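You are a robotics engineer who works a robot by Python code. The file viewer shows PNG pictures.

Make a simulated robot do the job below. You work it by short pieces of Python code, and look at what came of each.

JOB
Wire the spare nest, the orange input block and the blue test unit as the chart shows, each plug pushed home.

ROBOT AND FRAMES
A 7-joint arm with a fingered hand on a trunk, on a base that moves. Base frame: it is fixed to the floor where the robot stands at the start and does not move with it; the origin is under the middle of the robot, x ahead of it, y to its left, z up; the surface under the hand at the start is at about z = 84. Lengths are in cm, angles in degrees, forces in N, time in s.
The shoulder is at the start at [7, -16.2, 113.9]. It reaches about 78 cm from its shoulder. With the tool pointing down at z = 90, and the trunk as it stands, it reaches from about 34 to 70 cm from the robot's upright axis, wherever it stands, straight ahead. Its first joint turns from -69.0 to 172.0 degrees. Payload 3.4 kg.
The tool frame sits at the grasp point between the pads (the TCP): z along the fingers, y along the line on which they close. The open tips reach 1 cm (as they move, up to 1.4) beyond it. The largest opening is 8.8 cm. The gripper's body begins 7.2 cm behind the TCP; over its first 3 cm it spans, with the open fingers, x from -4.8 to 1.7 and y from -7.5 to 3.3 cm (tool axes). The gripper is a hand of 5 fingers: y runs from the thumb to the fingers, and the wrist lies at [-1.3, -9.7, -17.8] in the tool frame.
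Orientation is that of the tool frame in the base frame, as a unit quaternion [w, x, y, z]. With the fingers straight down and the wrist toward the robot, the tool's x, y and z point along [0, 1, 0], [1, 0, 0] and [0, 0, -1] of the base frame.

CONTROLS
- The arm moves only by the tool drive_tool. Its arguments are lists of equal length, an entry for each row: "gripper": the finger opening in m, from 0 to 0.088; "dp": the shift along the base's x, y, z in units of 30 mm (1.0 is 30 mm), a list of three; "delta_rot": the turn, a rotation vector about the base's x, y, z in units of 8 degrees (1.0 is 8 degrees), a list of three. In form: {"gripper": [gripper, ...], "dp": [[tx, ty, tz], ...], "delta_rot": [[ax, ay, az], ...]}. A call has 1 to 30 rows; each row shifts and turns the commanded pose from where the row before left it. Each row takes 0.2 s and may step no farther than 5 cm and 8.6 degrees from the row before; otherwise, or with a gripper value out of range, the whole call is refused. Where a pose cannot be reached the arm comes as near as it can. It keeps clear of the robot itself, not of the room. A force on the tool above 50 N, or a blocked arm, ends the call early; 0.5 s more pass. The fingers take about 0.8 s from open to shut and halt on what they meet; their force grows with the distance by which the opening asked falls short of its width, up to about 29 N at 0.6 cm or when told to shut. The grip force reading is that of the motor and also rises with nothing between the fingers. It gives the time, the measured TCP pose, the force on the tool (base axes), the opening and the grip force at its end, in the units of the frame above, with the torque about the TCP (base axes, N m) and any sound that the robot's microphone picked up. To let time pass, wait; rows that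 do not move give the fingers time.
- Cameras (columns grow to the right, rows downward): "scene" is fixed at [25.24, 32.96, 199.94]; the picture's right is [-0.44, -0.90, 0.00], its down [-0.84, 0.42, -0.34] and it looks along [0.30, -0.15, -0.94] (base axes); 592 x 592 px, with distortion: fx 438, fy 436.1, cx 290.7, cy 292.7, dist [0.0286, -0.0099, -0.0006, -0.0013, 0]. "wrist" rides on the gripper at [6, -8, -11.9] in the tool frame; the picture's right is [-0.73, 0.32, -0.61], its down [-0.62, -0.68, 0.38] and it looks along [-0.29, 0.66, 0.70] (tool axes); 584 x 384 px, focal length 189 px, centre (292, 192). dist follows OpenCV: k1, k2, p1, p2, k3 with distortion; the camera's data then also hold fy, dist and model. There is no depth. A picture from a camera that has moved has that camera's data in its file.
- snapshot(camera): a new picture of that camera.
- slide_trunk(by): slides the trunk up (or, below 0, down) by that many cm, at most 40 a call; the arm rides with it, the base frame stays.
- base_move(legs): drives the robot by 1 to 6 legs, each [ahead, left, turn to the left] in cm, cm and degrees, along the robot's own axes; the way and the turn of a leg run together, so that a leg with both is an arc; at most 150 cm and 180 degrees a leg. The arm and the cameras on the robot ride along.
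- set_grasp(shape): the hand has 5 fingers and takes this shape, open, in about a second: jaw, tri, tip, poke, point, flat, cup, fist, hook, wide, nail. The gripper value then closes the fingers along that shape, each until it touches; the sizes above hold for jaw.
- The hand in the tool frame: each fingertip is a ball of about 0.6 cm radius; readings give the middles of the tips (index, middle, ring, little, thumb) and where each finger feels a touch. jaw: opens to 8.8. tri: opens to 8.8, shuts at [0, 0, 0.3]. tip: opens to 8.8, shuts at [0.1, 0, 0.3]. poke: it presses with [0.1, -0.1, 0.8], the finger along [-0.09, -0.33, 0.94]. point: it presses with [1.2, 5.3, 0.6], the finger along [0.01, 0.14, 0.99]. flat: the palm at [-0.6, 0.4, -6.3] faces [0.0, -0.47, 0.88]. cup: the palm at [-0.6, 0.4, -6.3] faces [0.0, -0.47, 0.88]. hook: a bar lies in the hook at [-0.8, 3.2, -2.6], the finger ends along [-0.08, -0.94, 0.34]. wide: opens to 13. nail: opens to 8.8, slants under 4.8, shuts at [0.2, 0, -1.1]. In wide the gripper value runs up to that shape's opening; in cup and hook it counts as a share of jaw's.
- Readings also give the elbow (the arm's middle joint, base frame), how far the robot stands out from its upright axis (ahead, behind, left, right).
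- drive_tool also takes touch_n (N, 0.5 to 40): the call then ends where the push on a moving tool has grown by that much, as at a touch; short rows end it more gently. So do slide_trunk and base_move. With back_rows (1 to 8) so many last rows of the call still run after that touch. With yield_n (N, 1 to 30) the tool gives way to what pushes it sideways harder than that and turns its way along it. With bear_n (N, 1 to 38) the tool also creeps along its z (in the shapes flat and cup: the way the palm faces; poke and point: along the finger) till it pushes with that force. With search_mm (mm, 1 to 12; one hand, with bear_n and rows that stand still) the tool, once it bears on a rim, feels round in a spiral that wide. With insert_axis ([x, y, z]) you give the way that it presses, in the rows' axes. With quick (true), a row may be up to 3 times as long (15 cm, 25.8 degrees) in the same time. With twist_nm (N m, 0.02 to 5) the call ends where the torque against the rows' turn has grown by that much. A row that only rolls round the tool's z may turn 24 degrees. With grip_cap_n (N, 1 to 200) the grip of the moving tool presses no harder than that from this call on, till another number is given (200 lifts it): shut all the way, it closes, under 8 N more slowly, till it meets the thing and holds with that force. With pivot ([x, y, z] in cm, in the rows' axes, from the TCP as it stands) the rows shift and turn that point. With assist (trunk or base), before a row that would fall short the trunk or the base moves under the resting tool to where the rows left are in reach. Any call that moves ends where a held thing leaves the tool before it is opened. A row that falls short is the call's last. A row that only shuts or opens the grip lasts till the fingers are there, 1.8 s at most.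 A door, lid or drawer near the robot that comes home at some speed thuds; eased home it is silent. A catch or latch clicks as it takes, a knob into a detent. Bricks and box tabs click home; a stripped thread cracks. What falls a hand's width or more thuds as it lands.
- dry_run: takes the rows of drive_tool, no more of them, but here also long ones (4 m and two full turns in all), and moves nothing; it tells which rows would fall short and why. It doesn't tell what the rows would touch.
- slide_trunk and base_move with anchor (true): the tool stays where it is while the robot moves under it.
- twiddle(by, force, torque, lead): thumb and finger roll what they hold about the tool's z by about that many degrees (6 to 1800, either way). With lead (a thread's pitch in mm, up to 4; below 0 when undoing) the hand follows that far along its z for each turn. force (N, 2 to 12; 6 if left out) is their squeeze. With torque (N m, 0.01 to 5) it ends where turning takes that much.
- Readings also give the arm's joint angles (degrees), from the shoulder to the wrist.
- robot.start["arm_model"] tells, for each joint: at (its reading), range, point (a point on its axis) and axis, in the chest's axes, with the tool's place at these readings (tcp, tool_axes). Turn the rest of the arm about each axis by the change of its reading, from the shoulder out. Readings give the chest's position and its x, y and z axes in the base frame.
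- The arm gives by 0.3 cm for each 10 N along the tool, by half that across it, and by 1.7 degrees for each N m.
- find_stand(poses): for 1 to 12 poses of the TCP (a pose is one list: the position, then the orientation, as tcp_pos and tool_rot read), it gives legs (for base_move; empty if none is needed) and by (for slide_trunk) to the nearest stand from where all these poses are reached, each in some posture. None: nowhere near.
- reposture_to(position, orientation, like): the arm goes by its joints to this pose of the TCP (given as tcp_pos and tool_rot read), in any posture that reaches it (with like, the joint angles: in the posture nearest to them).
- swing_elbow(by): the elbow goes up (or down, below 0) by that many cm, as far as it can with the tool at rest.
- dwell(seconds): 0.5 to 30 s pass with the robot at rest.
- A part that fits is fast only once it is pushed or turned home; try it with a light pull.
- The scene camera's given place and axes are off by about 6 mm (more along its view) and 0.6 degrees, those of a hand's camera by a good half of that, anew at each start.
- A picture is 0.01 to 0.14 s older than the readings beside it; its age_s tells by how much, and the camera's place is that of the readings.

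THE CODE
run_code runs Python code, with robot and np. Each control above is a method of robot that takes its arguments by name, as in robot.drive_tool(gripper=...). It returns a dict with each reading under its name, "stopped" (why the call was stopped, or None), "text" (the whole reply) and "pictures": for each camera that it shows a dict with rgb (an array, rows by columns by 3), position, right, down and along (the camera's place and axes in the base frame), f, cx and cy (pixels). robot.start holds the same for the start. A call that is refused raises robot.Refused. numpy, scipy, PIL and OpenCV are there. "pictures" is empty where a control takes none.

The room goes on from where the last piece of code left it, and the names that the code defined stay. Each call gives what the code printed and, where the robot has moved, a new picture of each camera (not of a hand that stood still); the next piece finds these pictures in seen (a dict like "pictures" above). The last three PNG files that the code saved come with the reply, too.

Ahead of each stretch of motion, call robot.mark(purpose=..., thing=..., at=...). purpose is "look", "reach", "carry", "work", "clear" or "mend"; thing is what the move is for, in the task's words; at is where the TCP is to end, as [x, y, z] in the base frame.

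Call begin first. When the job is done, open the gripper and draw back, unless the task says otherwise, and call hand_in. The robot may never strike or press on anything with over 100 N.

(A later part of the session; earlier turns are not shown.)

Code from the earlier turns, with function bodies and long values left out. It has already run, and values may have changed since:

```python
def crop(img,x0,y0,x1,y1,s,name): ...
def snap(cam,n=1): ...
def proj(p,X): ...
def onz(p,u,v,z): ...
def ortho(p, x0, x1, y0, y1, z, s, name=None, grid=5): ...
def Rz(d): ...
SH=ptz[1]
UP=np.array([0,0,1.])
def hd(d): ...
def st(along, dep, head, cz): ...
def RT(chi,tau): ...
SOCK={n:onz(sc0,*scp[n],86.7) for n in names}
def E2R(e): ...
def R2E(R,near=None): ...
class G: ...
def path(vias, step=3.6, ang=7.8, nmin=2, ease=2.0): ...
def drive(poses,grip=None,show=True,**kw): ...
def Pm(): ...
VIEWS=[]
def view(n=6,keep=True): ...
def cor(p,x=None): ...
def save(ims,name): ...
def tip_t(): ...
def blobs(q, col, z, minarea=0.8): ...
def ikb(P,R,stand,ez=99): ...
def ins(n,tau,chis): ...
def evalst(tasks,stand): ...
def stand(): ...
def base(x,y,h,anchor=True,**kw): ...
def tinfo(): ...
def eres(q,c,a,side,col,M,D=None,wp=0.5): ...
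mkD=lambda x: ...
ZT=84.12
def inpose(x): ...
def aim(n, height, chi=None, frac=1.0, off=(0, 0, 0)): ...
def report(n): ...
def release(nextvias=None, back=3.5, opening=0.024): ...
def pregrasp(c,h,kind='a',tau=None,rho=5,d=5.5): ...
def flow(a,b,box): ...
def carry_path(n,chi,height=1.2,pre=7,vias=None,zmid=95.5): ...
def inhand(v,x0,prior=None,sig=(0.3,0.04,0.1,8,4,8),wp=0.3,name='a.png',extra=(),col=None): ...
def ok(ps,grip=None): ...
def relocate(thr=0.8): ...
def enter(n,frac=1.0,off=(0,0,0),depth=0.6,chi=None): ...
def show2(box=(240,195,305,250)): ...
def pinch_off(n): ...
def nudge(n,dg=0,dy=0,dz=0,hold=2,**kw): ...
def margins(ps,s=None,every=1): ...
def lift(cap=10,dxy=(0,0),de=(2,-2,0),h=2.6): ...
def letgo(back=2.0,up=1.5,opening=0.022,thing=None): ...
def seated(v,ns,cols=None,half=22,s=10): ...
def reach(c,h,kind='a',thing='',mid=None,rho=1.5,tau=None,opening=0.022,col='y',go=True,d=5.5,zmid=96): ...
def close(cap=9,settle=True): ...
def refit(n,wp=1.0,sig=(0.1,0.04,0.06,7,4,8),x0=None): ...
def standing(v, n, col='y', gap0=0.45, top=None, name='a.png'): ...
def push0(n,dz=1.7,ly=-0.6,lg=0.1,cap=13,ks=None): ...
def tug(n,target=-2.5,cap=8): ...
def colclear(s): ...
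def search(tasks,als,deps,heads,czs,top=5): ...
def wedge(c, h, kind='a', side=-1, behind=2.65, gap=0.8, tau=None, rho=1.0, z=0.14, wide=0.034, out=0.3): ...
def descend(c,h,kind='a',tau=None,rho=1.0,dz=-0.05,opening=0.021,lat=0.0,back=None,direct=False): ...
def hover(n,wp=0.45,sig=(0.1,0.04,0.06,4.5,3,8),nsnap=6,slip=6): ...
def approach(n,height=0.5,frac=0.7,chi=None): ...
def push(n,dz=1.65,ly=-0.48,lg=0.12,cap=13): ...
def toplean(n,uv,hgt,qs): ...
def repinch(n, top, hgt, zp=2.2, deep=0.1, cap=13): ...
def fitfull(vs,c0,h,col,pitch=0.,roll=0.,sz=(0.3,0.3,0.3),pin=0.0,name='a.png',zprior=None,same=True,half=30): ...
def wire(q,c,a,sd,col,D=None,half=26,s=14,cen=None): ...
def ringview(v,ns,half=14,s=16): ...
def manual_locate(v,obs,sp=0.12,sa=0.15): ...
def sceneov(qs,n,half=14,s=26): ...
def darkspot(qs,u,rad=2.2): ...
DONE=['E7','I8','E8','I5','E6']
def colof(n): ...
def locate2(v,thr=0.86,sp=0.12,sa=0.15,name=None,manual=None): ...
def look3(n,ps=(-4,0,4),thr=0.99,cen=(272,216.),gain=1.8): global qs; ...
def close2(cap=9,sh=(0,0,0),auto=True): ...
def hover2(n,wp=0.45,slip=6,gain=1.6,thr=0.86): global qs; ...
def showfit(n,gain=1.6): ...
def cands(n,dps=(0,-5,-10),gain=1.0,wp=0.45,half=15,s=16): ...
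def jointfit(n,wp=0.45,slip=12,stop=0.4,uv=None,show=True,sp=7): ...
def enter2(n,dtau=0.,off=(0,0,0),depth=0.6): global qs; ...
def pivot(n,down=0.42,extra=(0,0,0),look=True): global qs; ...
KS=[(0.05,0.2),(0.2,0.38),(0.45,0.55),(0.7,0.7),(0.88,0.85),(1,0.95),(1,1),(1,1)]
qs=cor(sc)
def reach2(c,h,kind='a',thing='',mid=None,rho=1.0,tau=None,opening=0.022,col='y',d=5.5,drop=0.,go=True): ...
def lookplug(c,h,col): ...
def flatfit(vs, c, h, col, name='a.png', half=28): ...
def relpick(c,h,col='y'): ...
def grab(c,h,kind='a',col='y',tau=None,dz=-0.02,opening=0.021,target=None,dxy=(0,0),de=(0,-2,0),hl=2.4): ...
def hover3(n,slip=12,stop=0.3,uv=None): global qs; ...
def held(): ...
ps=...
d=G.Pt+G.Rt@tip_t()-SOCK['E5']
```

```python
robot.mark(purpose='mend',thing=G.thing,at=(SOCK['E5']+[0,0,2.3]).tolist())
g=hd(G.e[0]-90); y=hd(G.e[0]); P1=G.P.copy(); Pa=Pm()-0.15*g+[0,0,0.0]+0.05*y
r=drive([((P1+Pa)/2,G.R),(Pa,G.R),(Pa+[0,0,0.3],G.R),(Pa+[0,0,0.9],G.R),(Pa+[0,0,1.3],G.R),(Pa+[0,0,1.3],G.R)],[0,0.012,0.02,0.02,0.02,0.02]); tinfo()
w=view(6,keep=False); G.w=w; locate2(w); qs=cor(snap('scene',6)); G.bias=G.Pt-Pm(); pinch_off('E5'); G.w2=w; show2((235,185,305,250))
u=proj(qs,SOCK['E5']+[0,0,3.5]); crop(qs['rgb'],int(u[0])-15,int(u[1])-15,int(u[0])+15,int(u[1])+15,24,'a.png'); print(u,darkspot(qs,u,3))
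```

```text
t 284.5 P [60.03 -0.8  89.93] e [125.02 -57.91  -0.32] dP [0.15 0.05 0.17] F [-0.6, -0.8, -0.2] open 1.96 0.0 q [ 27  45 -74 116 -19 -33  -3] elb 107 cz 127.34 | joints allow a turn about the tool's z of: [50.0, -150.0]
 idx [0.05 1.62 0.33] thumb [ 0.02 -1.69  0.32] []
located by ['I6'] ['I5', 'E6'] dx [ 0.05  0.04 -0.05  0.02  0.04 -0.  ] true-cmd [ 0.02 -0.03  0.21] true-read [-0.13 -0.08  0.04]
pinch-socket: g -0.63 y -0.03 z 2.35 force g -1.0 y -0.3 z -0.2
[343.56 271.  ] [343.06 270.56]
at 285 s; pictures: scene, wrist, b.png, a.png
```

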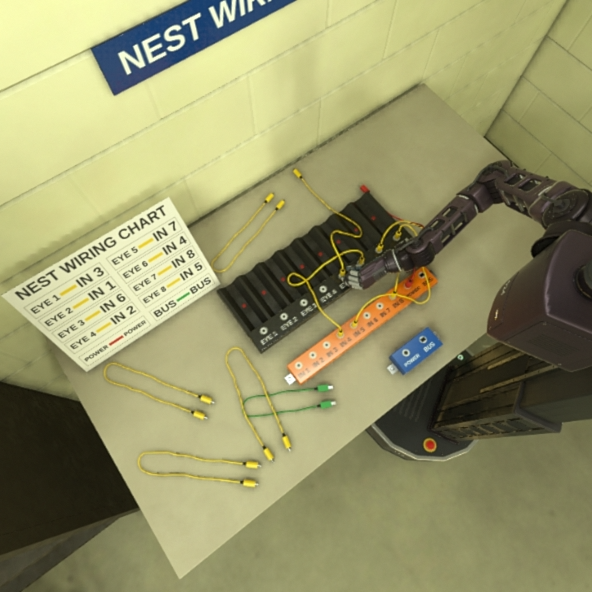

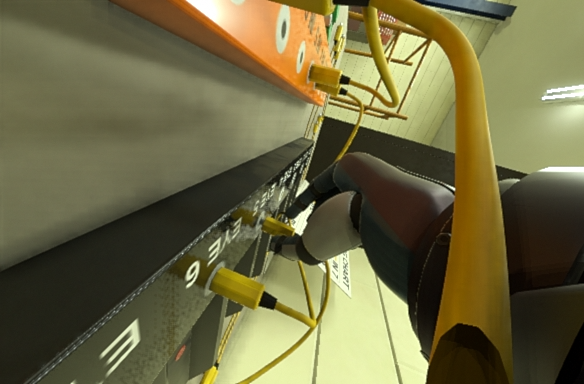

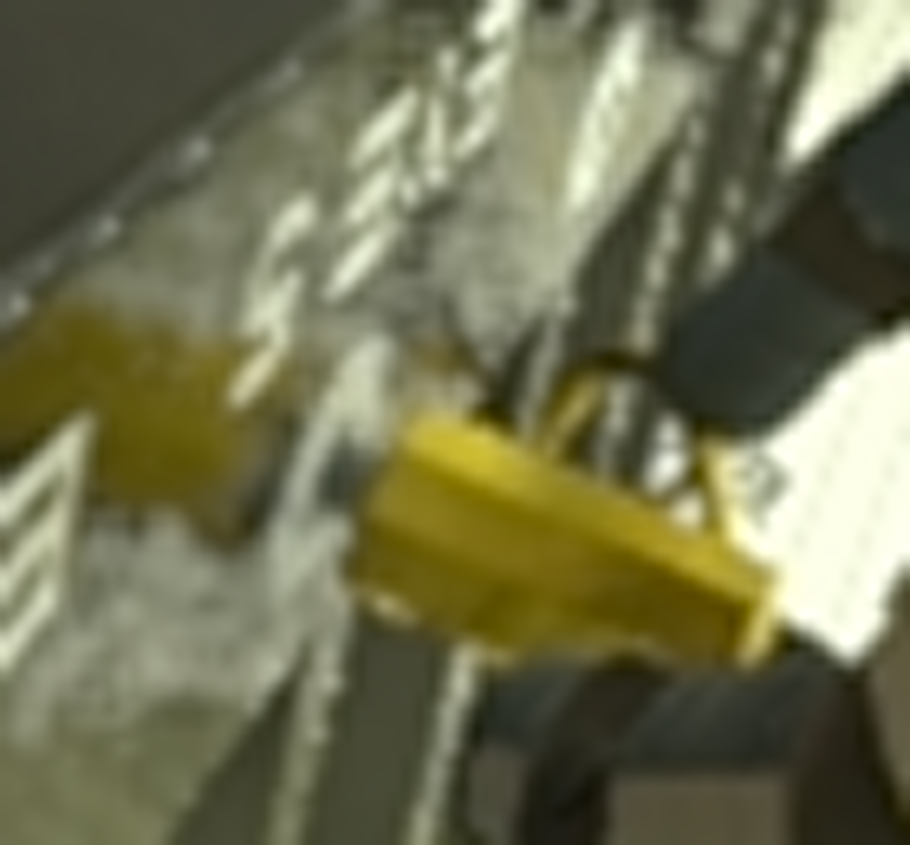

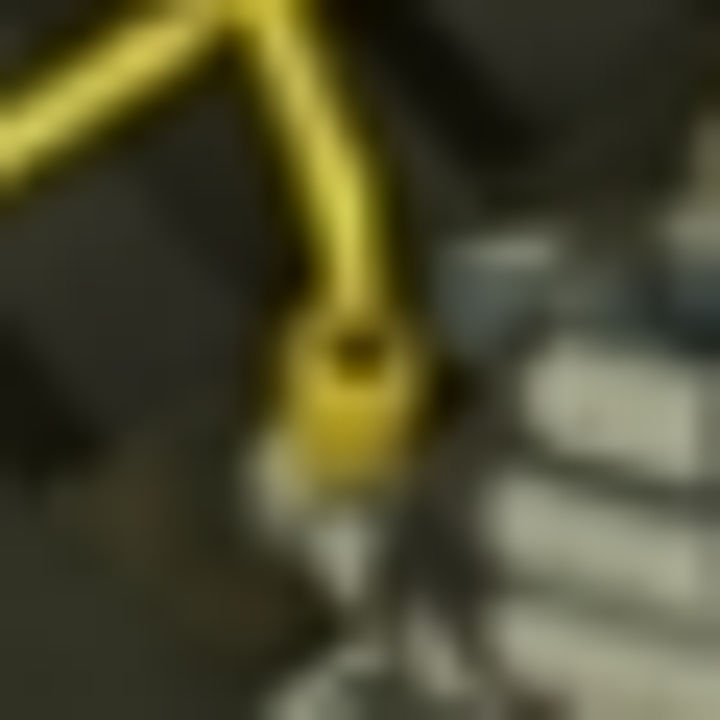

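```python
def repinch2(n,hgt=3.5,zp=2.2,deep=0.12,cap=13):
    global qs
    u=proj(qs,SOCK[n]+[0,0,hgt]); ds=darkspot(qs,u,3); top=onz(qs,ds[0],ds[1],SOCK[n][2]+hgt)-SOCK[n]; g=G.Rt[:,2]*[1,1,0]; g/=np.linalg.norm(g)
    ax=np.r_[top[:2]*(zp+0.3)/(hgt+0.3),zp]; now=G.Pt+G.Rt@np.array([0.04,-0.06,0.28])-SOCK[n]; sh=ax+deep*g-now; print('top',top,'shift',sh); P1=G.P.copy(); G.axoff=ax
    r=drive([(P1+sh*k,G.R) for k in(0.3,0.75,1,1,1)],[G.grip]*4+[0.0],grip_cap_n=cap); tinfo()
    G.w=G.w2=view(5,keep=False); locate2(G.w); qs=cor(snap('scene',6)); G.bias=G.Pt-Pm(); pinch_off(n)
    a=G.Rt.T@(-UP); G.x=np.array([0.3,0,-deep,np.degrees(np.arctan2(a[2],a[0])),np.degrees(np.arcsin(a[1])),0]); G.x0=G.x.copy(); jointfit(n,wp=0.0,slip=0,sp=4); return r
r=repinch2('E5')
```

```text
top [0.17 0.06 3.5 ] shift [ 0.7   0.57 -0.17]
t 286.8 P [60.67 -0.31 89.79] e [125.   -57.76  -0.37] dP [ 0.09 -0.03  0.2 ] F [0.5, 0.2, 0.5] open 1.0 12.8 q [ 28  44 -74 114 -18 -32  -3] elb 107 cz 127.34 | mean force: [-0.04, 0.09, 0.03] / touch: [[0.03, 0.77, 0.24], -, -, -, [-0.01, -0.74, 0.18]] / joints allow a turn about the tool's z of: [60.0, -150.0]
 idx [0.1  0.99 0.28] touch [0.03 0.77 0.24] rel [-0.07 -0.22 -0.04] down -0.08; thumb [-0.08 -1.07  0.28] touch [-0.01 -0.74  0.18] rel [ 0.07  0.33 -0.1 ] down 0.00; []
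located by ['I6'] ['I5', 'E6'] dx [ 0.04  0.05  0.06  0.    0.03 -0.01] true-cmd [ 0.01 -0.07  0.08] true-read [-0.08 -0.04 -0.13]
pinch-socket: g 0.22 y -0.00 z 2.09 force g 0.0 y 0.1 z 0.0
joint [ 0.31  0.01 -0.14 31.72 -0.01 -3.75] spot [343.31 271.31] res [0.04 0.41] sd 2.3052002537917033
top seen-model px [0.04 0.42]
tip-socket [ 0.04  0.06 -0.57] lean [-0.51  0.22] camera z 90.9
at 287 s; pictures: scene, wrist, a.png
```

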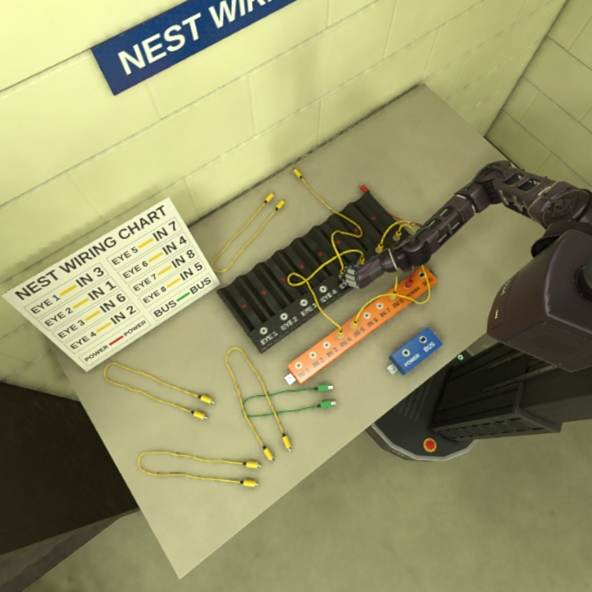

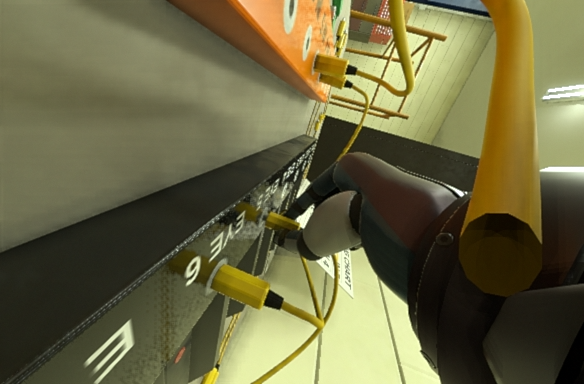

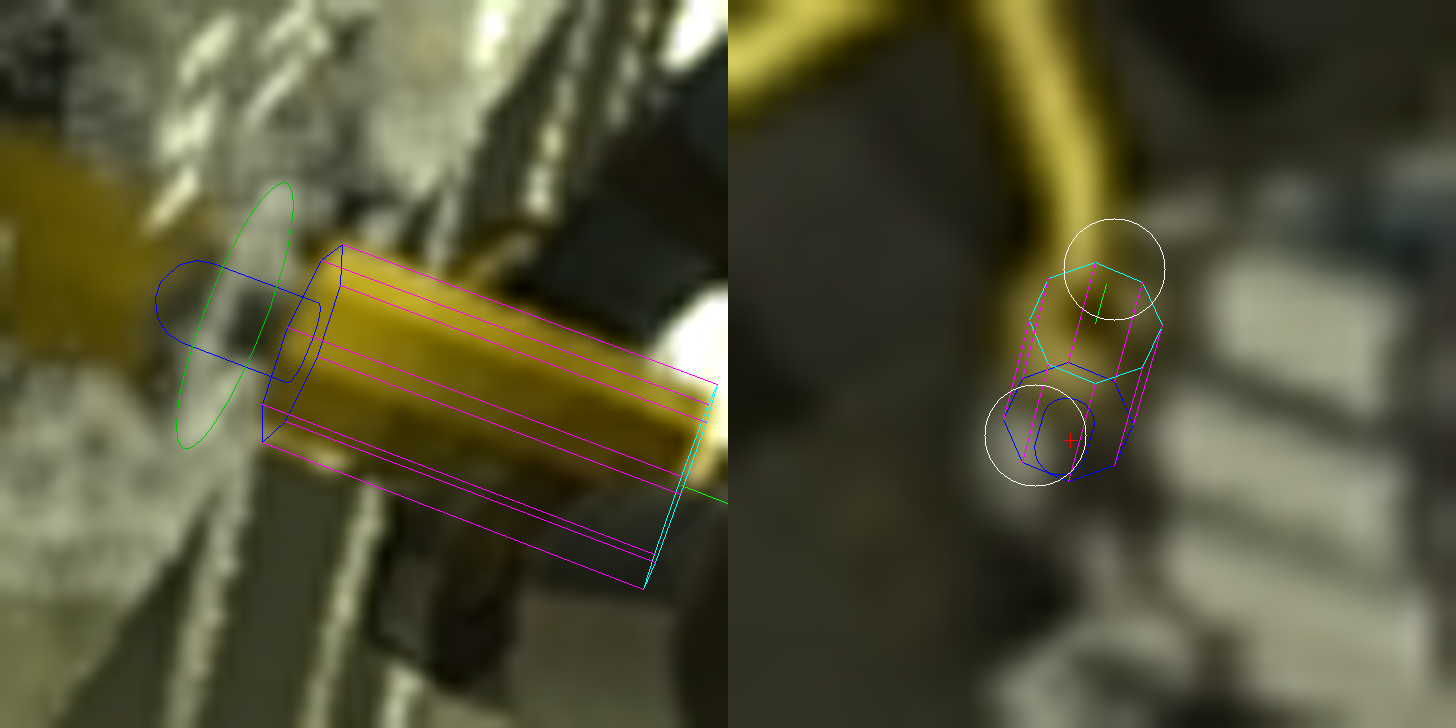

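```python
robot.mark(purpose='work',thing=G.thing,at=(SOCK['E5']+[0,0,1.5]).tolist())
r=push0('E5',dz=1.35,ly=-0.45,lg=-0.08,cap=13); print(G.snap); show2((235,185,305,250))
if G.snap: tug('E5',target=-4); DONE.append('E5')
```

```text
t 288.5 P [60.59 -0.5  88.9 ] e [125.2  -58.47  -0.73] dP [-0.18  0.2   0.66] F [-1.2, 1.6, 10.7] open 1.02 12.6 q [ 26  44 -73 113 -20 -30  -2] elb 106 cz 127.18 | touch: [[-0.01, 0.85, 0.39], -, -, -, [-0.12, -0.5, 0.08]] / joints allow a turn about the tool's z of: [60.0, -140.0] / heard: snap
 idx [0.02 1.24 0.24] touch [-0.01  0.85  0.39] rel [-0.03 -0.39  0.15] down 0.06; thumb [-0.24 -0.92  0.27] touch [-0.12 -0.5   0.08] rel [ 0.12  0.42 -0.19] down -0.00; []
pinch-socket: g 0.09 y 0.09 z 1.32 force g -0.1 y 2.0 z 10.7
True
t 289.8 P [60.7  -0.6  89.33] e [125.13 -57.79  -0.3 ] dP [ 0.03 -0.05  0.04] F [-1.0, 0.7, -0.4] open 0.97 7.9 q [ 27  45 -74 114 -18 -31  -3] elb 106 cz 127.28 | mean force: [-1.26, 1.33, -0.13] / touch: [[0.13, 0.84, 0.43], -, -, -, [0.19, -0.46, 0.17]] / joints allow a turn about the tool's z of: [60.0, -150.0]
pinch-socket: g -0.05 y -0.13 z 1.55 force g -0.3 y 1.8 z -0.1
at 290 s; pictures: scene, wrist, b.png
```

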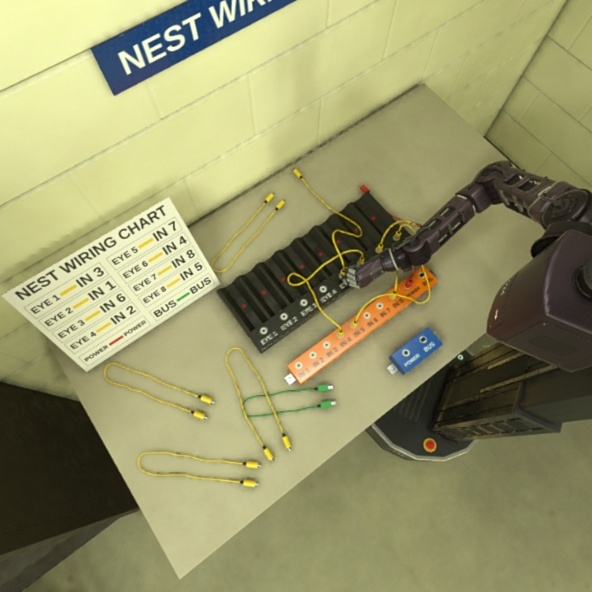

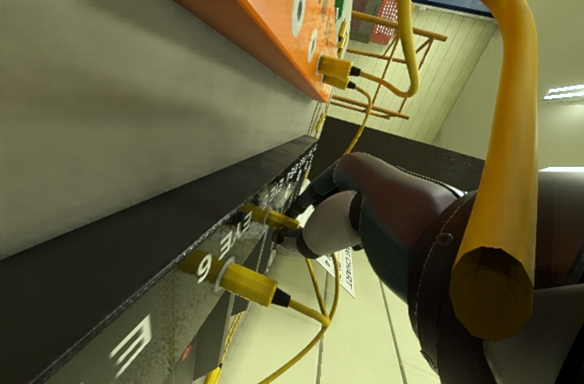

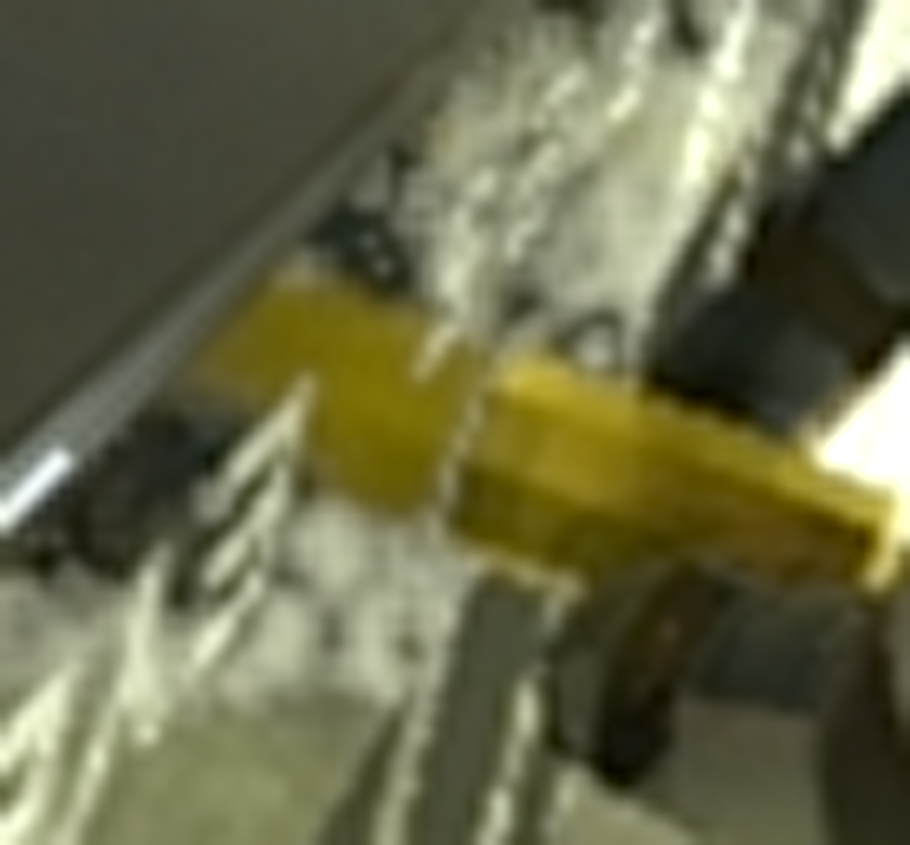

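```python
def tug(n,extra=0.65,cap=8):
    F=np.array(G.r.get('mean force',G.r['wrist_force'])); up=(Pm()-G.P)[2]+extra; y=hd(G.e[0]); side=y*(F@y)/11
    P1=G.P.copy(); r=drive([(P1+(side+[0,0,up])*k,G.R) for k in(0.45,0.85,1,1,1)],0.0,grip_cap_n=cap); pinch_off(n); G.w2=view(2,keep=False); return r
tug('E5',extra=0.35)
r=letgo(back=1.4,up=3.2,opening=0.021)
w=view(4,keep=False); locate2(w); save(seated(w,['E5','E6']),'a.png')
sc=snap('scene',10); qs=cor(sc); ortho(qs,55,105,-30,25,ZT+0.7,16,'b.png')
print([(np.round(c,1).tolist(),round(h),round(a,1)) for c,h,a in blobs(qs,'y',ZT+0.7) if c[0]>80 and c[1]<20])
```

```text
t 291.5 P [60.54 -0.42 89.65] e [124.98 -57.78  -0.26] dP [-0.04 -0.   -0.03] F [0.0, 0.1, -2.3] open 0.98 8.2 q [ 28  45 -74 115 -18 -32  -3] elb 107 cz 127.24 | mean force: [-0.38, 0.3, -0.81] / touch: [[0.08, 0.69, 0.27], -, -, -, [0.35, -0.68, 0.27]] / joints allow a turn about the tool's z of: [60.0, -150.0]
pinch-socket: g -0.05 y -0.03 z 1.77 force g -0.1 y 0.5 z -0.8
t 294.4 P [59.57 -1.01 93.88] e [125.09 -57.84  -0.45] dP [-0.03  0.09  0.26] F [0.0, -0.1, -0.5] open 1.92 0.1 q [ 31  48 -75 124 -12 -39  -6] elb 108 cz 127.24 | joints allow a turn about the tool's z of: [120.0, -150.0]
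located by ['E4', 'I6'] ['E6', 'I4', 'E5'] dx [0.06 0.02 0.04 0.02 0.02 0.03] true-cmd [-0.06 -0.    0.12] true-read [-0.03 -0.09 -0.14]
[([98.4, -5.3], 6, np.float64(3.5)), ([94.3, 6.4], -62, np.float64(3.8)), ([90.6, 4.4], -61, np.float64(3.4))]
at 294 s; pictures: scene, wrist, a.png, b.png
```

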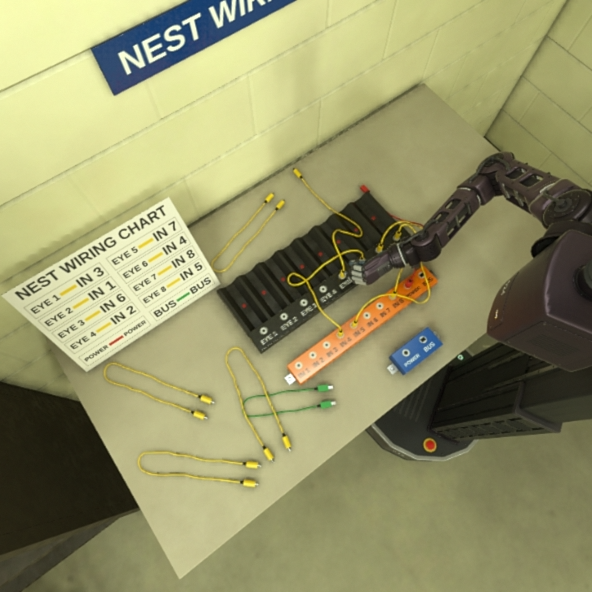

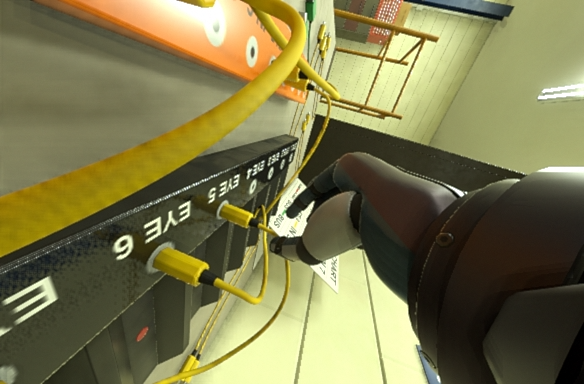

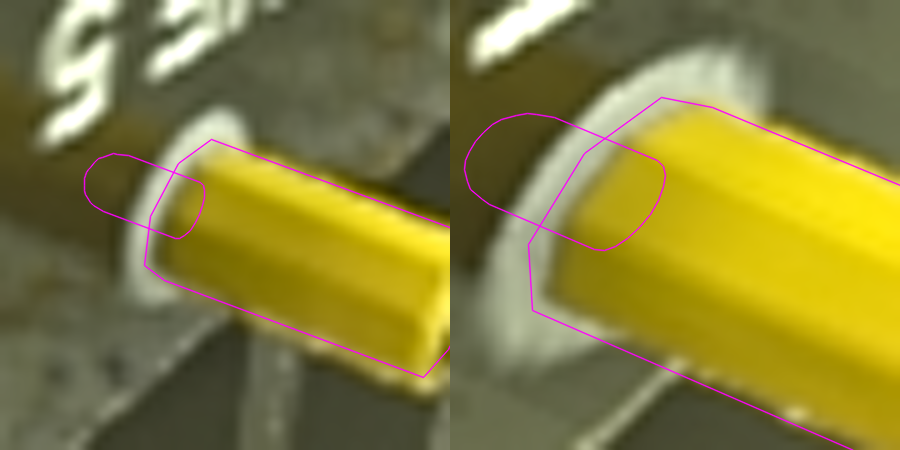

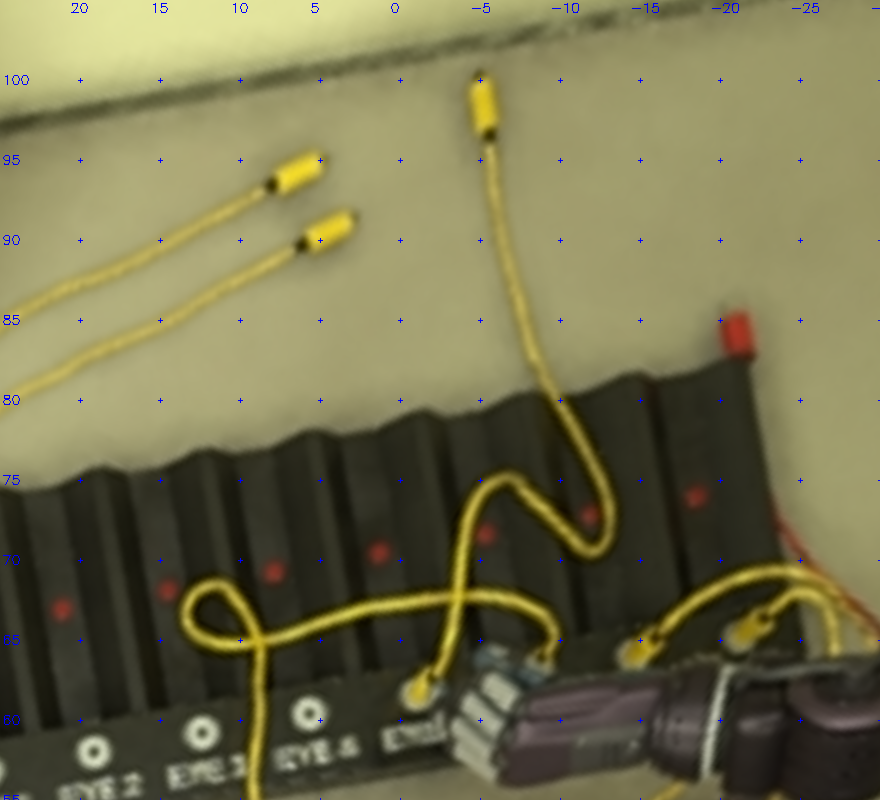

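```python
s=stand(); B=np.array([98.2,-5.3,85.])
T={'a':[(B,RT(-84,41))],'a^':[(B+[-3.6,-.4,4.2],RT(-84,41))],'a30':[(B,RT(-84,32))],'b':[(B,RT(96,-48))],'b^':[(B+[-4,-.4,3.7],RT(96,-48))],'I7a':ins('I7',-57,[110]),'I7b':ins('I7',45,[100]),'I7b^':[(SOCK['I7']+[0,0,10],RT(100,40))]}
for s2 in [(s[0],s[1],s[2],cz) for cz in(115,121,127,133,137)]+[st(-20,2,30,121),st(-20,2,30,127),st(-12,2,30,121),st(-12,2,30,127),st(-12,2,30,135),st(-4,2,30,121),st(-4,2,30,127),st(-4,2,30,135)]:
    print(np.round(s2,1),np.round(colclear(s2),1),{k:int(v) for k,v in evalst(T,s2).items()})
```

```text
[ 22.6 -25.1  38.1 115. ] [ 5.2 13.8] {'a': -21, 'a^': -1, 'a30': -28, 'b': 32, 'b^': 56, 'I7a': 0, 'I7b': 28, 'I7b^': 20}
[ 22.6 -25.1  38.1 121. ] [ 5.2 13.8] {'a': -31, 'a^': -10, 'a30': -37, 'b': 12, 'b^': 48, 'I7a': -10, 'I7b': 36, 'I7b^': 23}
[ 22.6 -25.1  38.1 127. ] [ 5.2 13.8] {'a': -43, 'a^': -21, 'a30': -48, 'b': -11, 'b^': 34, 'I7a': 16, 'I7b': 41, 'I7b^': 30}
[ 22.6 -25.1  38.1 133. ] [ 5.2 13.8] {'a': -58, 'a^': -34, 'a30': -61, 'b': -26, 'b^': 0, 'I7a': 29, 'I7b': 38, 'I7b^': 38}
[ 22.6 -25.1  38.1 137. ] [ 5.2 13.8] {'a': -69, 'a^': -44, 'a30': -71, 'b': -38, 'b^': -11, 'I7a': 39, 'I7b': 37, 'I7b^': 45}
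[ 25. -20.  30. 121.] [ 4.1 17.6] {'a': -19, 'a^': -90, 'a30': -24, 'b': 29, 'b^': 56, 'I7a': -12, 'I7b': 30, 'I7b^': 17}
[ 25. -20.  30. 127.] [ 4.1 17.6] {'a': -32, 'a^': -9, 'a30': -36, 'b': -2, 'b^': 44, 'I7a': 13, 'I7b': 40, 'I7b^': 24}
[ 23.6 -12.2  30.  121. ] [ 4.1 25.5] {'a': -5, 'a^': -2, 'a30': -11, 'b': 31, 'b^': 57, 'I7a': -4, 'I7b': 24, 'I7b^': 11}
[ 23.6 -12.2  30.  127. ] [ 4.1 25.5] {'a': -18, 'a^': 4, 'a30': -23, 'b': -1, 'b^': 45, 'I7a': 8, 'I7b': 34, 'I7b^': 18}
[ 23.6 -12.2  30.  135. ] [ 4.1 25.5] {'a': -40, 'a^': -14, 'a30': -43, 'b': -23, 'b^': 14, 'I7a': 27, 'I7b': 37, 'I7b^': 30}
[ 22.2  -4.3  30.  121. ] [ 4.1 33.4] {'a': 15, 'a^': 2, 'a30': -2, 'b': 24, 'b^': 53, 'I7a': -4, 'I7b': 24, 'I7b^': 10}
[ 22.2  -4.3  30.  127. ] [ 4.1 33.4] {'a': -10, 'a^': 12, 'a30': -15, 'b': -6, 'b^': 41, 'I7a': 9, 'I7b': 34, 'I7b^': 17}
[ 22.2  -4.3  30.  135. ] [ 4.1 33.4] {'a': -32, 'a^': -5, 'a30': -35, 'b': -27, 'b^': -1, 'I7a': 28, 'I7b': 32, 'I7b^': 30}
at 294 s; pictures: none, as the robot has not moved
```

```python
Ta={'a':T['a'],'a^':T['a^'],'a^^':[(B+[-12,0,10],RT(-65,30))]}
search(Ta,range(-8,30,4),[-2,0,2,4,6,8],range(0,70,10),[112,116,120,124],top=8)
print()
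T4={'L4a':[(np.array([90.6,4.4,85]),RT(28,-48))],'L4a^':[(np.array([88.7,8,88.7]),RT(28,-48))],'E3b':ins('E3',45,range(40,130,20))}
search(T4,range(-8,44,4),[-2,0,2,4,6,8],range(0,70,10),[112,116,120,124,130],top=8)
print()
T4={'L4a':[(np.array([90.6,4.4,85]),RT(-152,t)) for t in (25,41)]}
search(T4,range(-8,64,6),[-2,0,4,8,14],range(-60,70,15),[108,116,124],top=4)
```

```text
[ 34.  16.   4.  40. 112.] [ 16.8  15.1  40.  112. ] {'a': 34, 'a^': 37, 'a^^': 33}
[ 30.  12.   4.  40. 112.] [ 17.5  11.1  40.  112. ] {'a': 38, 'a^': 32, 'a^^': 29}
[ 30.  12.   4.  40. 116.] [ 17.5  11.1  40.  116. ] {'a': 31, 'a^': 32, 'a^^': 29}
[ 29.   4.   8.  50. 112.] [ 14.9   2.6  50.  112. ] {'a': 28, 'a^': 37, 'a^^': 31}
[ 28.  20.   2.  30. 112.] [ 18.1  19.3  30.  112. ] {'a': 31, 'a^': 31, 'a^^': 28}
[ 27.  12.   6.  40. 112.] [ 15.5  10.8  40.  112. ] {'a': 26, 'a^': 34, 'a^^': 29}
[ 26.  20.   4.  40. 112.] [ 16.1  19.   40.  112. ] {'a': 26, 'a^': 42, 'a^^': 39}
[ 26.  16.   4.  40. 116.] [ 16.8  15.1  40.  116. ] {'a': 25, 'a^': 37, 'a^^': 33}

[ 34.  12.   4.  40. 130.] [ 17.5  11.1  40.  130. ] {'L4a': 34, 'L4a^': 34, 'E3b': 36}
[ 34.  16.   2.  30. 130.] [ 18.8  15.4  30.  130. ] {'L4a': 34, 'L4a^': 34, 'E3b': 41}
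[ 33.  12.   8.  40. 124.] [ 13.5  10.4  40.  124. ] {'L4a': 33, 'L4a^': 33, 'E3b': 36}
[ 33.   8.   8.  50. 124.] [ 14.2   6.5  50.  124. ] {'L4a': 40, 'L4a^': 33, 'E3b': 32}
[ 32.  24.   2.  20. 124.] [ 17.4  23.3  20.  124. ] {'L4a': 38, 'L4a^': 32, 'E3b': 38}
[ 32.  20.   4.  30. 124.] [ 16.1  19.   30.  124. ] {'L4a': 41, 'L4a^': 32, 'E3b': 34}
[ 32.  20.   2.  30. 130.] [ 18.1  19.3  30.  130. ] {'L4a': 32, 'L4a^': 37, 'E3b': 37}
[ 32.  28.   2.  10. 120.] [ 16.7  27.2  10.  120. ] {'L4a': 32, 'L4a^': 33, 'E3b': 33}

[-27.  22.  -2.  15. 108.] [ 21.6  22.   15.  108. ] {'L4a': -27}
[-28.  28.  -2.  15. 108.] [ 20.6  27.9  15.  108. ] {'L4a': -28}
[-29.  16.  -2.  15. 108.] [ 22.7  16.1  15.  108. ] {'L4a': -29}
[-32.  34.  -2.  15. 108.] [ 19.6  33.8  15.  108. ] {'L4a': -31}
at 294 s; pictures: none, as the robot has not moved
```

```python
TA={'a':T['a'],'a^':T['a^'],'I7a':ins('I7',-57,[110]),'I7a^':[(SOCK['I7']+[0,0,10],RT(110,-52))],'I6a':ins('I6',-57,[105]),'L4b':[(np.array([90.6,4.4,85]),RT(28,-48))],'E3b':ins('E3',45,[90]),'E3a':ins('E3',-57,[120]),'rB':[(np.array([84.3,-21,85.2]),RT(-82,32))],'rB^':[(np.array([81,-21.5,90]),RT(-82,32))],'BP':ins('BP',-60,[110])}
for al,dep,hh in((12,4,40),(8,4,38),(4,4,38),(4,2,30),(8,2,30)):
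    for cz in(115,124,136):
        s2=st(al,dep,hh,cz); print(np.round(s2,1),np.round(colclear(s2)[0],1),{k:int(v) for k,v in evalst(TA,s2).items()})
```

```text
[ 17.5  11.1  40.  115. ] 3.6 {'a': 33, 'a^': 32, 'I7a': 0, 'I7a^': 0, 'I6a': 0, 'L4b': 20, 'E3b': 17, 'E3a': 0, 'rB': 41, 'rB^': 38, 'BP': -8}
[ 17.5  11.1  40.  124. ] 3.6 {'a': -3, 'a^': 36, 'I7a': -3, 'I7a^': 3, 'I6a': 8, 'L4b': 30, 'E3b': 19, 'E3a': 15, 'rB': 41, 'rB^': 38, 'BP': 2}
[ 17.5  11.1  40.  136. ] 3.6 {'a': -35, 'a^': -8, 'I7a': 19, 'I7a^': 10, 'I6a': 22, 'L4b': -4, 'E3b': 16, 'E3a': 41, 'rB': 20, 'rB^': 39, 'BP': 12}
[ 18.2   7.2  38.  115. ] 4.1 {'a': 34, 'a^': 23, 'I7a': 1, 'I7a^': -5, 'I6a': -4, 'L4b': 17, 'E3b': 20, 'E3a': -1, 'rB': 34, 'rB^': 34, 'BP': 1}
[ 18.2   7.2  38.  124. ] 4.1 {'a': -2, 'a^': 31, 'I7a': -3, 'I7a^': 0, 'I6a': 8, 'L4b': 29, 'E3b': 23, 'E3a': 13, 'rB': 34, 'rB^': 33, 'BP': 9}
[ 18.2   7.2  38.  136. ] 4.1 {'a': -34, 'a^': -7, 'I7a': 25, 'I7a^': 18, 'I6a': 29, 'L4b': -6, 'E3b': 19, 'E3a': 40, 'rB': 32, 'rB^': 33, 'BP': 17}
[ 18.9   3.2  38.  115. ] 4.1 {'a': 30, 'a^': 12, 'I7a': -5, 'I7a^': -24, 'I6a': -16, 'L4b': 15, 'E3b': 23, 'E3a': -2, 'rB': 29, 'rB^': 29, 'BP': 0}
[ 18.9   3.2  38.  124. ] 4.1 {'a': -1, 'a^': 28, 'I7a': 10, 'I7a^': -5, 'I6a': 5, 'L4b': 30, 'E3b': 26, 'E3a': 13, 'rB': 29, 'rB^': 28, 'BP': 12}
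[ 18.9   3.2  38.  136. ] 4.1 {'a': -33, 'a^': -6, 'I7a': 29, 'I7a^': 16, 'I6a': 32, 'L4b': -8, 'E3b': 21, 'E3a': 39, 'rB': 39, 'rB^': 30, 'BP': 21}
[ 20.8   3.6  30.  115. ] 4.1 {'a': 9, 'a^': 1, 'I7a': -4, 'I7a^': -32, 'I6a': -20, 'L4b': 14, 'E3b': 25, 'E3a': -2, 'rB': 14, 'rB^': 14, 'BP': -1}
[ 20.8   3.6  30.  124. ] 4.1 {'a': 2, 'a^': 17, 'I7a': 8, 'I7a^': -5, 'I6a': 3, 'L4b': 27, 'E3b': 27, 'E3a': 12, 'rB': 12, 'rB^': 11, 'BP': 13}
[ 20.8   3.6  30.  136. ] 4.1 {'a': -31, 'a^': -4, 'I7a': 36, 'I7a^': 14, 'I6a': 31, 'L4b': -8, 'E3b': 23, 'E3a': 39, 'rB': 35, 'rB^': 27, 'BP': 25}
[ 20.1   7.5  30.  115. ] 4.1 {'a': 12, 'a^': 4, 'I7a': -1, 'I7a^': -14, 'I6a': -9, 'L4b': 16, 'E3b': 22, 'E3a': -2, 'rB': 25, 'rB^': 25, 'BP': 2}
[ 20.1   7.5  30.  124. ] 4.1 {'a': 0, 'a^': 24, 'I7a': 0, 'I7a^': -2, 'I6a': 6, 'L4b': 27, 'E3b': 24, 'E3a': 12, 'rB': 27, 'rB^': 22, 'BP': 14}
[ 20.1   7.5  30.  136. ] 4.1 {'a': -32, 'a^': -5, 'I7a': 31, 'I7a^': 19, 'I6a': 34, 'L4b': -5, 'E3b': 21, 'E3a': 39, 'rB': 37, 'rB^': 30, 'BP': 21}
at 294 s; pictures: none, as the robot has not moved
```

```python
s0=np.array(stand()); s1=np.array(st(8,4.5,38,s0[3])); print(s0,s1,colclear(s1))
for P_,e_ in(([76,-4,102],(20,-5,0)),([78,-4,101],(0,10,0)),([80,-4,100],(-20,15,0)),([74,-4,103],(50,-15,0))):
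    o=[ikb(np.array(P_,float),E2R(e_),tuple(s0+(s1-s0)*k)) for k in np.linspace(0,1,5)]; print(P_,e_,[int(x[0]) for x in o],o[0][1].round(),o[-1][1].round())
```

```text
[ 22.65 -25.09  38.13 127.24] [ 17.68   7.1   38.   127.24] (np.float64(4.577502833795906), np.float64(30.800088028100802))
[76, -4, 102] (20, -5, 0) [16, 16, 17, 19, 22] [ 107.   34. -131.  104.   56.  -63.  101.] [ 111.    7.  124.  116.  -50.  -59. -126.]
[78, -4, 101] (0, 10, 0) [18, 17, 19, 24, 22] [ 104.   37. -128.  102.   52.  -63.  124.] [-44.  76.  35. 111.  50. -56.  64.]
[80, -4, 100] (-20, 15, 0) [12, 13, 14, 17, 22] [ 102.   32. -130.   96.   55.  -68.  142.] [103.   6. 124. 110. -41. -51. -81.]
[74, -4, 103] (50, -15, 0) [20, 20, 18, 19, 20] [ 105.   41. -124.  112.   47.  -60.   72.] [-45.  68.  45. 120.  60. -58.  -0.]
at 294 s; pictures: none, as the robot has not moved
```

```python
dB=np.r_[(s1-s0)[:2],0]; cB=np.array([98.4,-5.3,84.76]); Pp,ep=pregrasp(cB,6,'a',None,1.0,5.5); ep[0]=-84; print(Pp,ep)
def drylong(vias):
    # few long rows through the vias (P,e)
    ps=[]; P,e=G.P,G.e
    for p_,e_ in vias:
        n=max(1,int(np.ceil(max(np.linalg.norm(np.array(p_)-P)/12,np.abs(np.array(e_)-e).max()/25))))
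        ps+=[(P+(np.array(p_)-P)*k/n,E2R(e+(np.array(e_)-e)*k/n)) for k in range(1,n+1)]; P,e=np.array(p_,float),np.array(e_,float)
    return ok(ps,0.02)
for P_,e_ in(([76,-4,102],(20,-5,0)),([78,-4,101],(0,10,0)),([80,-4,100],(-20,15,0)),([74,-4,103],(50,-15,0)),([82,-4,100],(30,5,0))):
    P_=np.array(P_,float); print(P_,e_); drylong([(G.P+[1,0,7],G.e),(P_,e_),(P_-dB,e_),(Pp-dB+[0,0,10],ep),(Pp-dB+[3.6,0.4,6],ep)])
```

```text
[94.38 -5.83 89.1 ] [-84.  41.   1.]
[ 76.  -4. 102.] (20, -5, 0)
15 rows: every row is in reach
[ 78.  -4. 101.] (0, 10, 0)
14 rows: every row is in reach
[ 80.  -4. 100.] (-20, 15, 0)
14 rows: every row is in reach
[ 74.  -4. 103.] (50, -15, 0)
14 rows: every row is in reach
[ 82.  -4. 100.] (30, 5, 0)
14 rows: every row is in reach
at 294 s; pictures: scene, wrist
```

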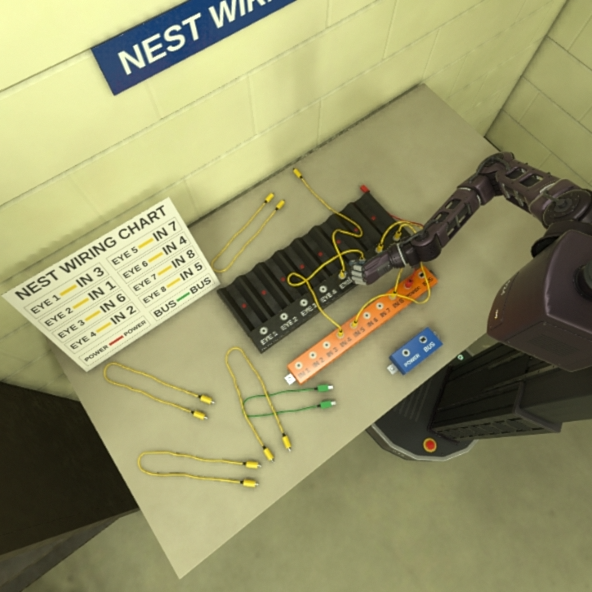

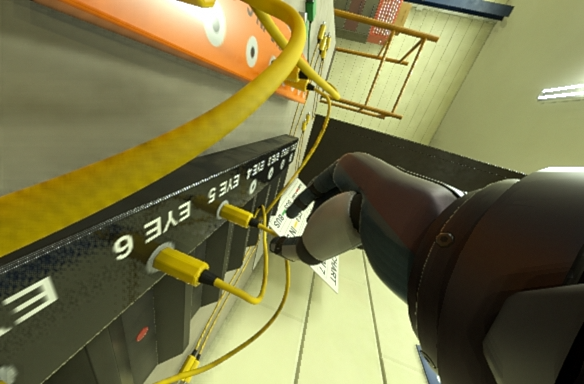

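```python
G.thing='second yellow plug of the EYE 5 lead'; robot.mark(purpose='reach',thing=G.thing,at=cB.tolist())
e0=G.e.copy(); ps=path([(G.P+[1,0,6.5],e0+[-3,2,0]),(np.array([70,-3,104.]),e0+[-45,22,0]),(np.array([81,-4,102.]),np.array([20,0,0.]))])
if ok(ps,0.022):
    r=drive(ps,0.022); r=base(s1[0],s1[1],38,anchor=True); print(colclear(stand()))
```

```text
19 rows: every row is in reach
t 299.3 P [ 81.02  -3.97 102.1 ] e [20.04 -0.16  0.03] dP [0.02 0.03 0.1 ] F [-0.5, -0.4, -0.2] open 2.03 0.1 q [ 82  45 -93  95  47 -71  78] elb 124 cz 127.18 | joints allow a turn about the tool's z of: [70.0, -110.0]
t 306.4 P [ 80.89  -4.03 102.15] e [19.79  0.    0.  ] dP [0. 0. 0.] F [-0.1, -0.2, 0.0] open 2.03 0.1 q [ 75  93 -91 102  63 -43  41] elb 127 cz 127.58 | 
stand [ 17.8   6.9  38.  127.6] [17.39, 7.18, 37.8] None
(np.float64(4.51401606253002), np.float64(31.007788519129456))
at 306 s; pictures: scene, wrist
```

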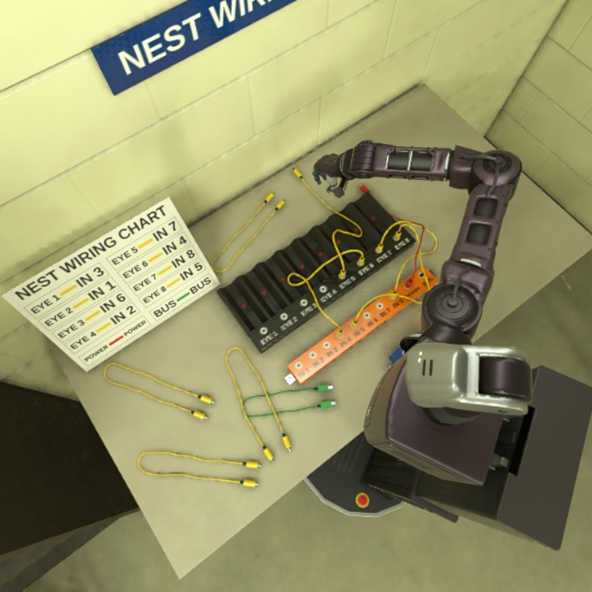

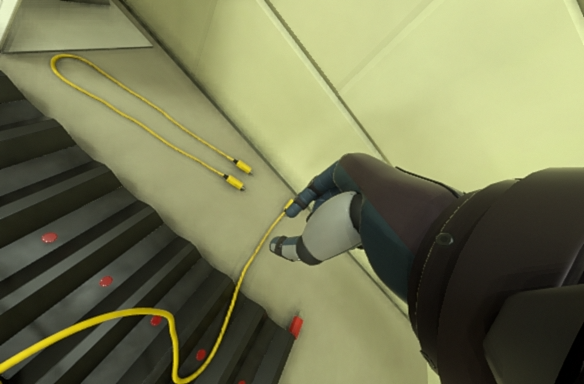

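```python
print(SH)
def ray(q,u,v):
    X=onz(q,u,v,100.); d=X-q['position']; return d/np.linalg.norm(d)
def tri2(uv1,uv2,shift):
    d1,d2=ray(qs,*uv1),ray(qs,*uv2); t=np.linalg.lstsq(np.c_[d1,-d2],-np.array(shift,float),rcond=None)[0]; return qs['position']+t[0]*d1,np.linalg.norm(t[0]*d1+shift-t[1]*d2)
X,e=tri2((487,318),(510,300),np.array([0,0,10.2])); print('corner at cz 127:',X,e,'in the chest frame',Rz(21).T@(X-[22.6,-25.1,127]))
X,e=tri2((487,333),(510,315),np.array([0,0,10.1])); print(X,e,Rz(38).T@(X-[22.6,-25.1,127.2]))
sc=snap('scene',6); crop(np.clip(sc['rgb']*1.6,0,255),290,270,590,570,3,'a.png')
for i,v in enumerate(VIEWS):
    pass
```

```text
[  6.95 -15.96   0.03]
Traceback (most recent call last):
  File "code157", line 3, in ray
    X=onz(q,u,v,100.); d=X-q['position']; return d/np.linalg.norm(d)
  File "code2", line 23, in onz
    d=ray(p,u,v); o=np.asarray(p['position']); return o+d*(z-o[2])/d[2]
  File "code157", line 3, in ray
    X=onz(q,u,v,100.); d=X-q['position']; return d/np.linalg.norm(d)
  File "code2", line 23, in onz
    d=ray(p,u,v); o=np.asarray(p['position']); return o+d*(z-o[2])/d[2]
RecursionError: maximum recursion depth exceeded
at 306 s; pictures: none, as the robot has not moved
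```

```python
import linecache
src=''.join(linecache.getlines('code2')); i=src.index('def ray'); j=src.index('def onz'); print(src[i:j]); exec(src[i:j],globals())
def tri2(uv1,uv2,shift):
    d1,d2=[ray(qs,*u)/np.linalg.norm(ray(qs,*u)) for u in(uv1,uv2)]; t=np.linalg.lstsq(np.c_[d1,-d2],-np.array(shift,float),rcond=None)[0]; return qs['position']+t[0]*d1,np.linalg.norm(t[0]*d1+shift-t[1]*d2)
X,e=tri2((487,318),(510,300),np.array([0,0,10.2])); print('corner at cz 127:',X,e,'in the chest frame',Rz(21).T@(X-[22.6,-25.1,127]))
X,e=tri2((487,333),(510,315),np.array([0,0,10.1])); print(X,e,Rz(38).T@(X-[22.6,-25.1,127.2]))
sc=snap('scene',6); crop(np.clip(sc['rgb']*1.6,0,255),290,270,590,570,3,'a.png')
print(onz(qs,*proj(qs,SOCK['E3']),SOCK['E3'][2]),SOCK['E3'])
```

```text
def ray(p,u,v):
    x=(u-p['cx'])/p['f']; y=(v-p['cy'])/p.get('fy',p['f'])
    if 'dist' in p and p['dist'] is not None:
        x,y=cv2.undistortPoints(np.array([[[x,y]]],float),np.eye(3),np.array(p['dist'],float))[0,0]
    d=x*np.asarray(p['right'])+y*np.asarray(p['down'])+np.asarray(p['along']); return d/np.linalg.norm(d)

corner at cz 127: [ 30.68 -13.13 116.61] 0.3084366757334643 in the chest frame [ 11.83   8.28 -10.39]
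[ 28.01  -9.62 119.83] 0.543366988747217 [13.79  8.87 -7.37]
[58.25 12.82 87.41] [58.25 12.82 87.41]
at 306 s; pictures: a.png
```

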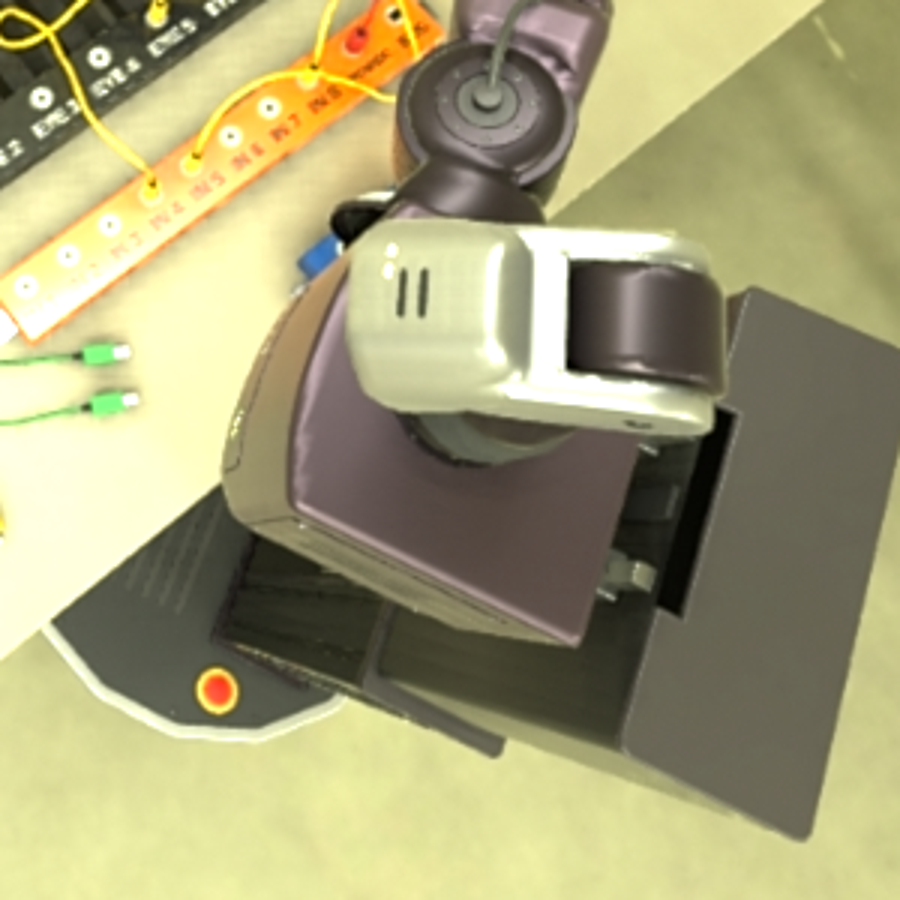

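```python
o=reach2(cB,6,'a',G.thing,drop=10.5,mid=lambda P0,e0,Pp,ep:[(np.array([88,-5,101.5]),e0+(ep-e0)*0.55)])
if o: c,h=o
```

```text
[94.38 -5.83 99.6 ] [-84.  41.   1.] [31. 32. 30. 31. 30. 28. 27. 25. 28.]
17 rows: every row is in reach
t 310.3 P [94.33 -5.74 99.67] e [-84.02  40.59   0.97] dP [-0.05  0.09  0.07] F [0.0, 0.2, 1.2] open 2.03 0.1 q [ 68  63 -88  69  32 -76 160] elb 122 cz 127.78 | joints allow a turn about the tool's z of: [60.0, -120.0]
t 312.1 P [94.26 -5.75 89.15] e [-83.91  40.58   0.93] dP [0. 0. 0.] F [-0.3, -0.5, 0.2] open 2.03 0.0 q [ 70  64 -91  69  34 -75 160] elb 111 cz 117.08 | 
None
located by [] [] dx [0. 0. 0. 0. 0. 0.] true-cmd [-0.07 -0.05 -0.08] true-read [-0.07 -0.05 -0.08]
plug [98.21 -5.28 84.76] heading 9.7 pitch -0.0 rms 0.25
flat plug [98.16 -5.26 84.81] h 10.3 roll 16.2 cost 0.41
at 312 s; pictures: scene, wrist, a.png
```

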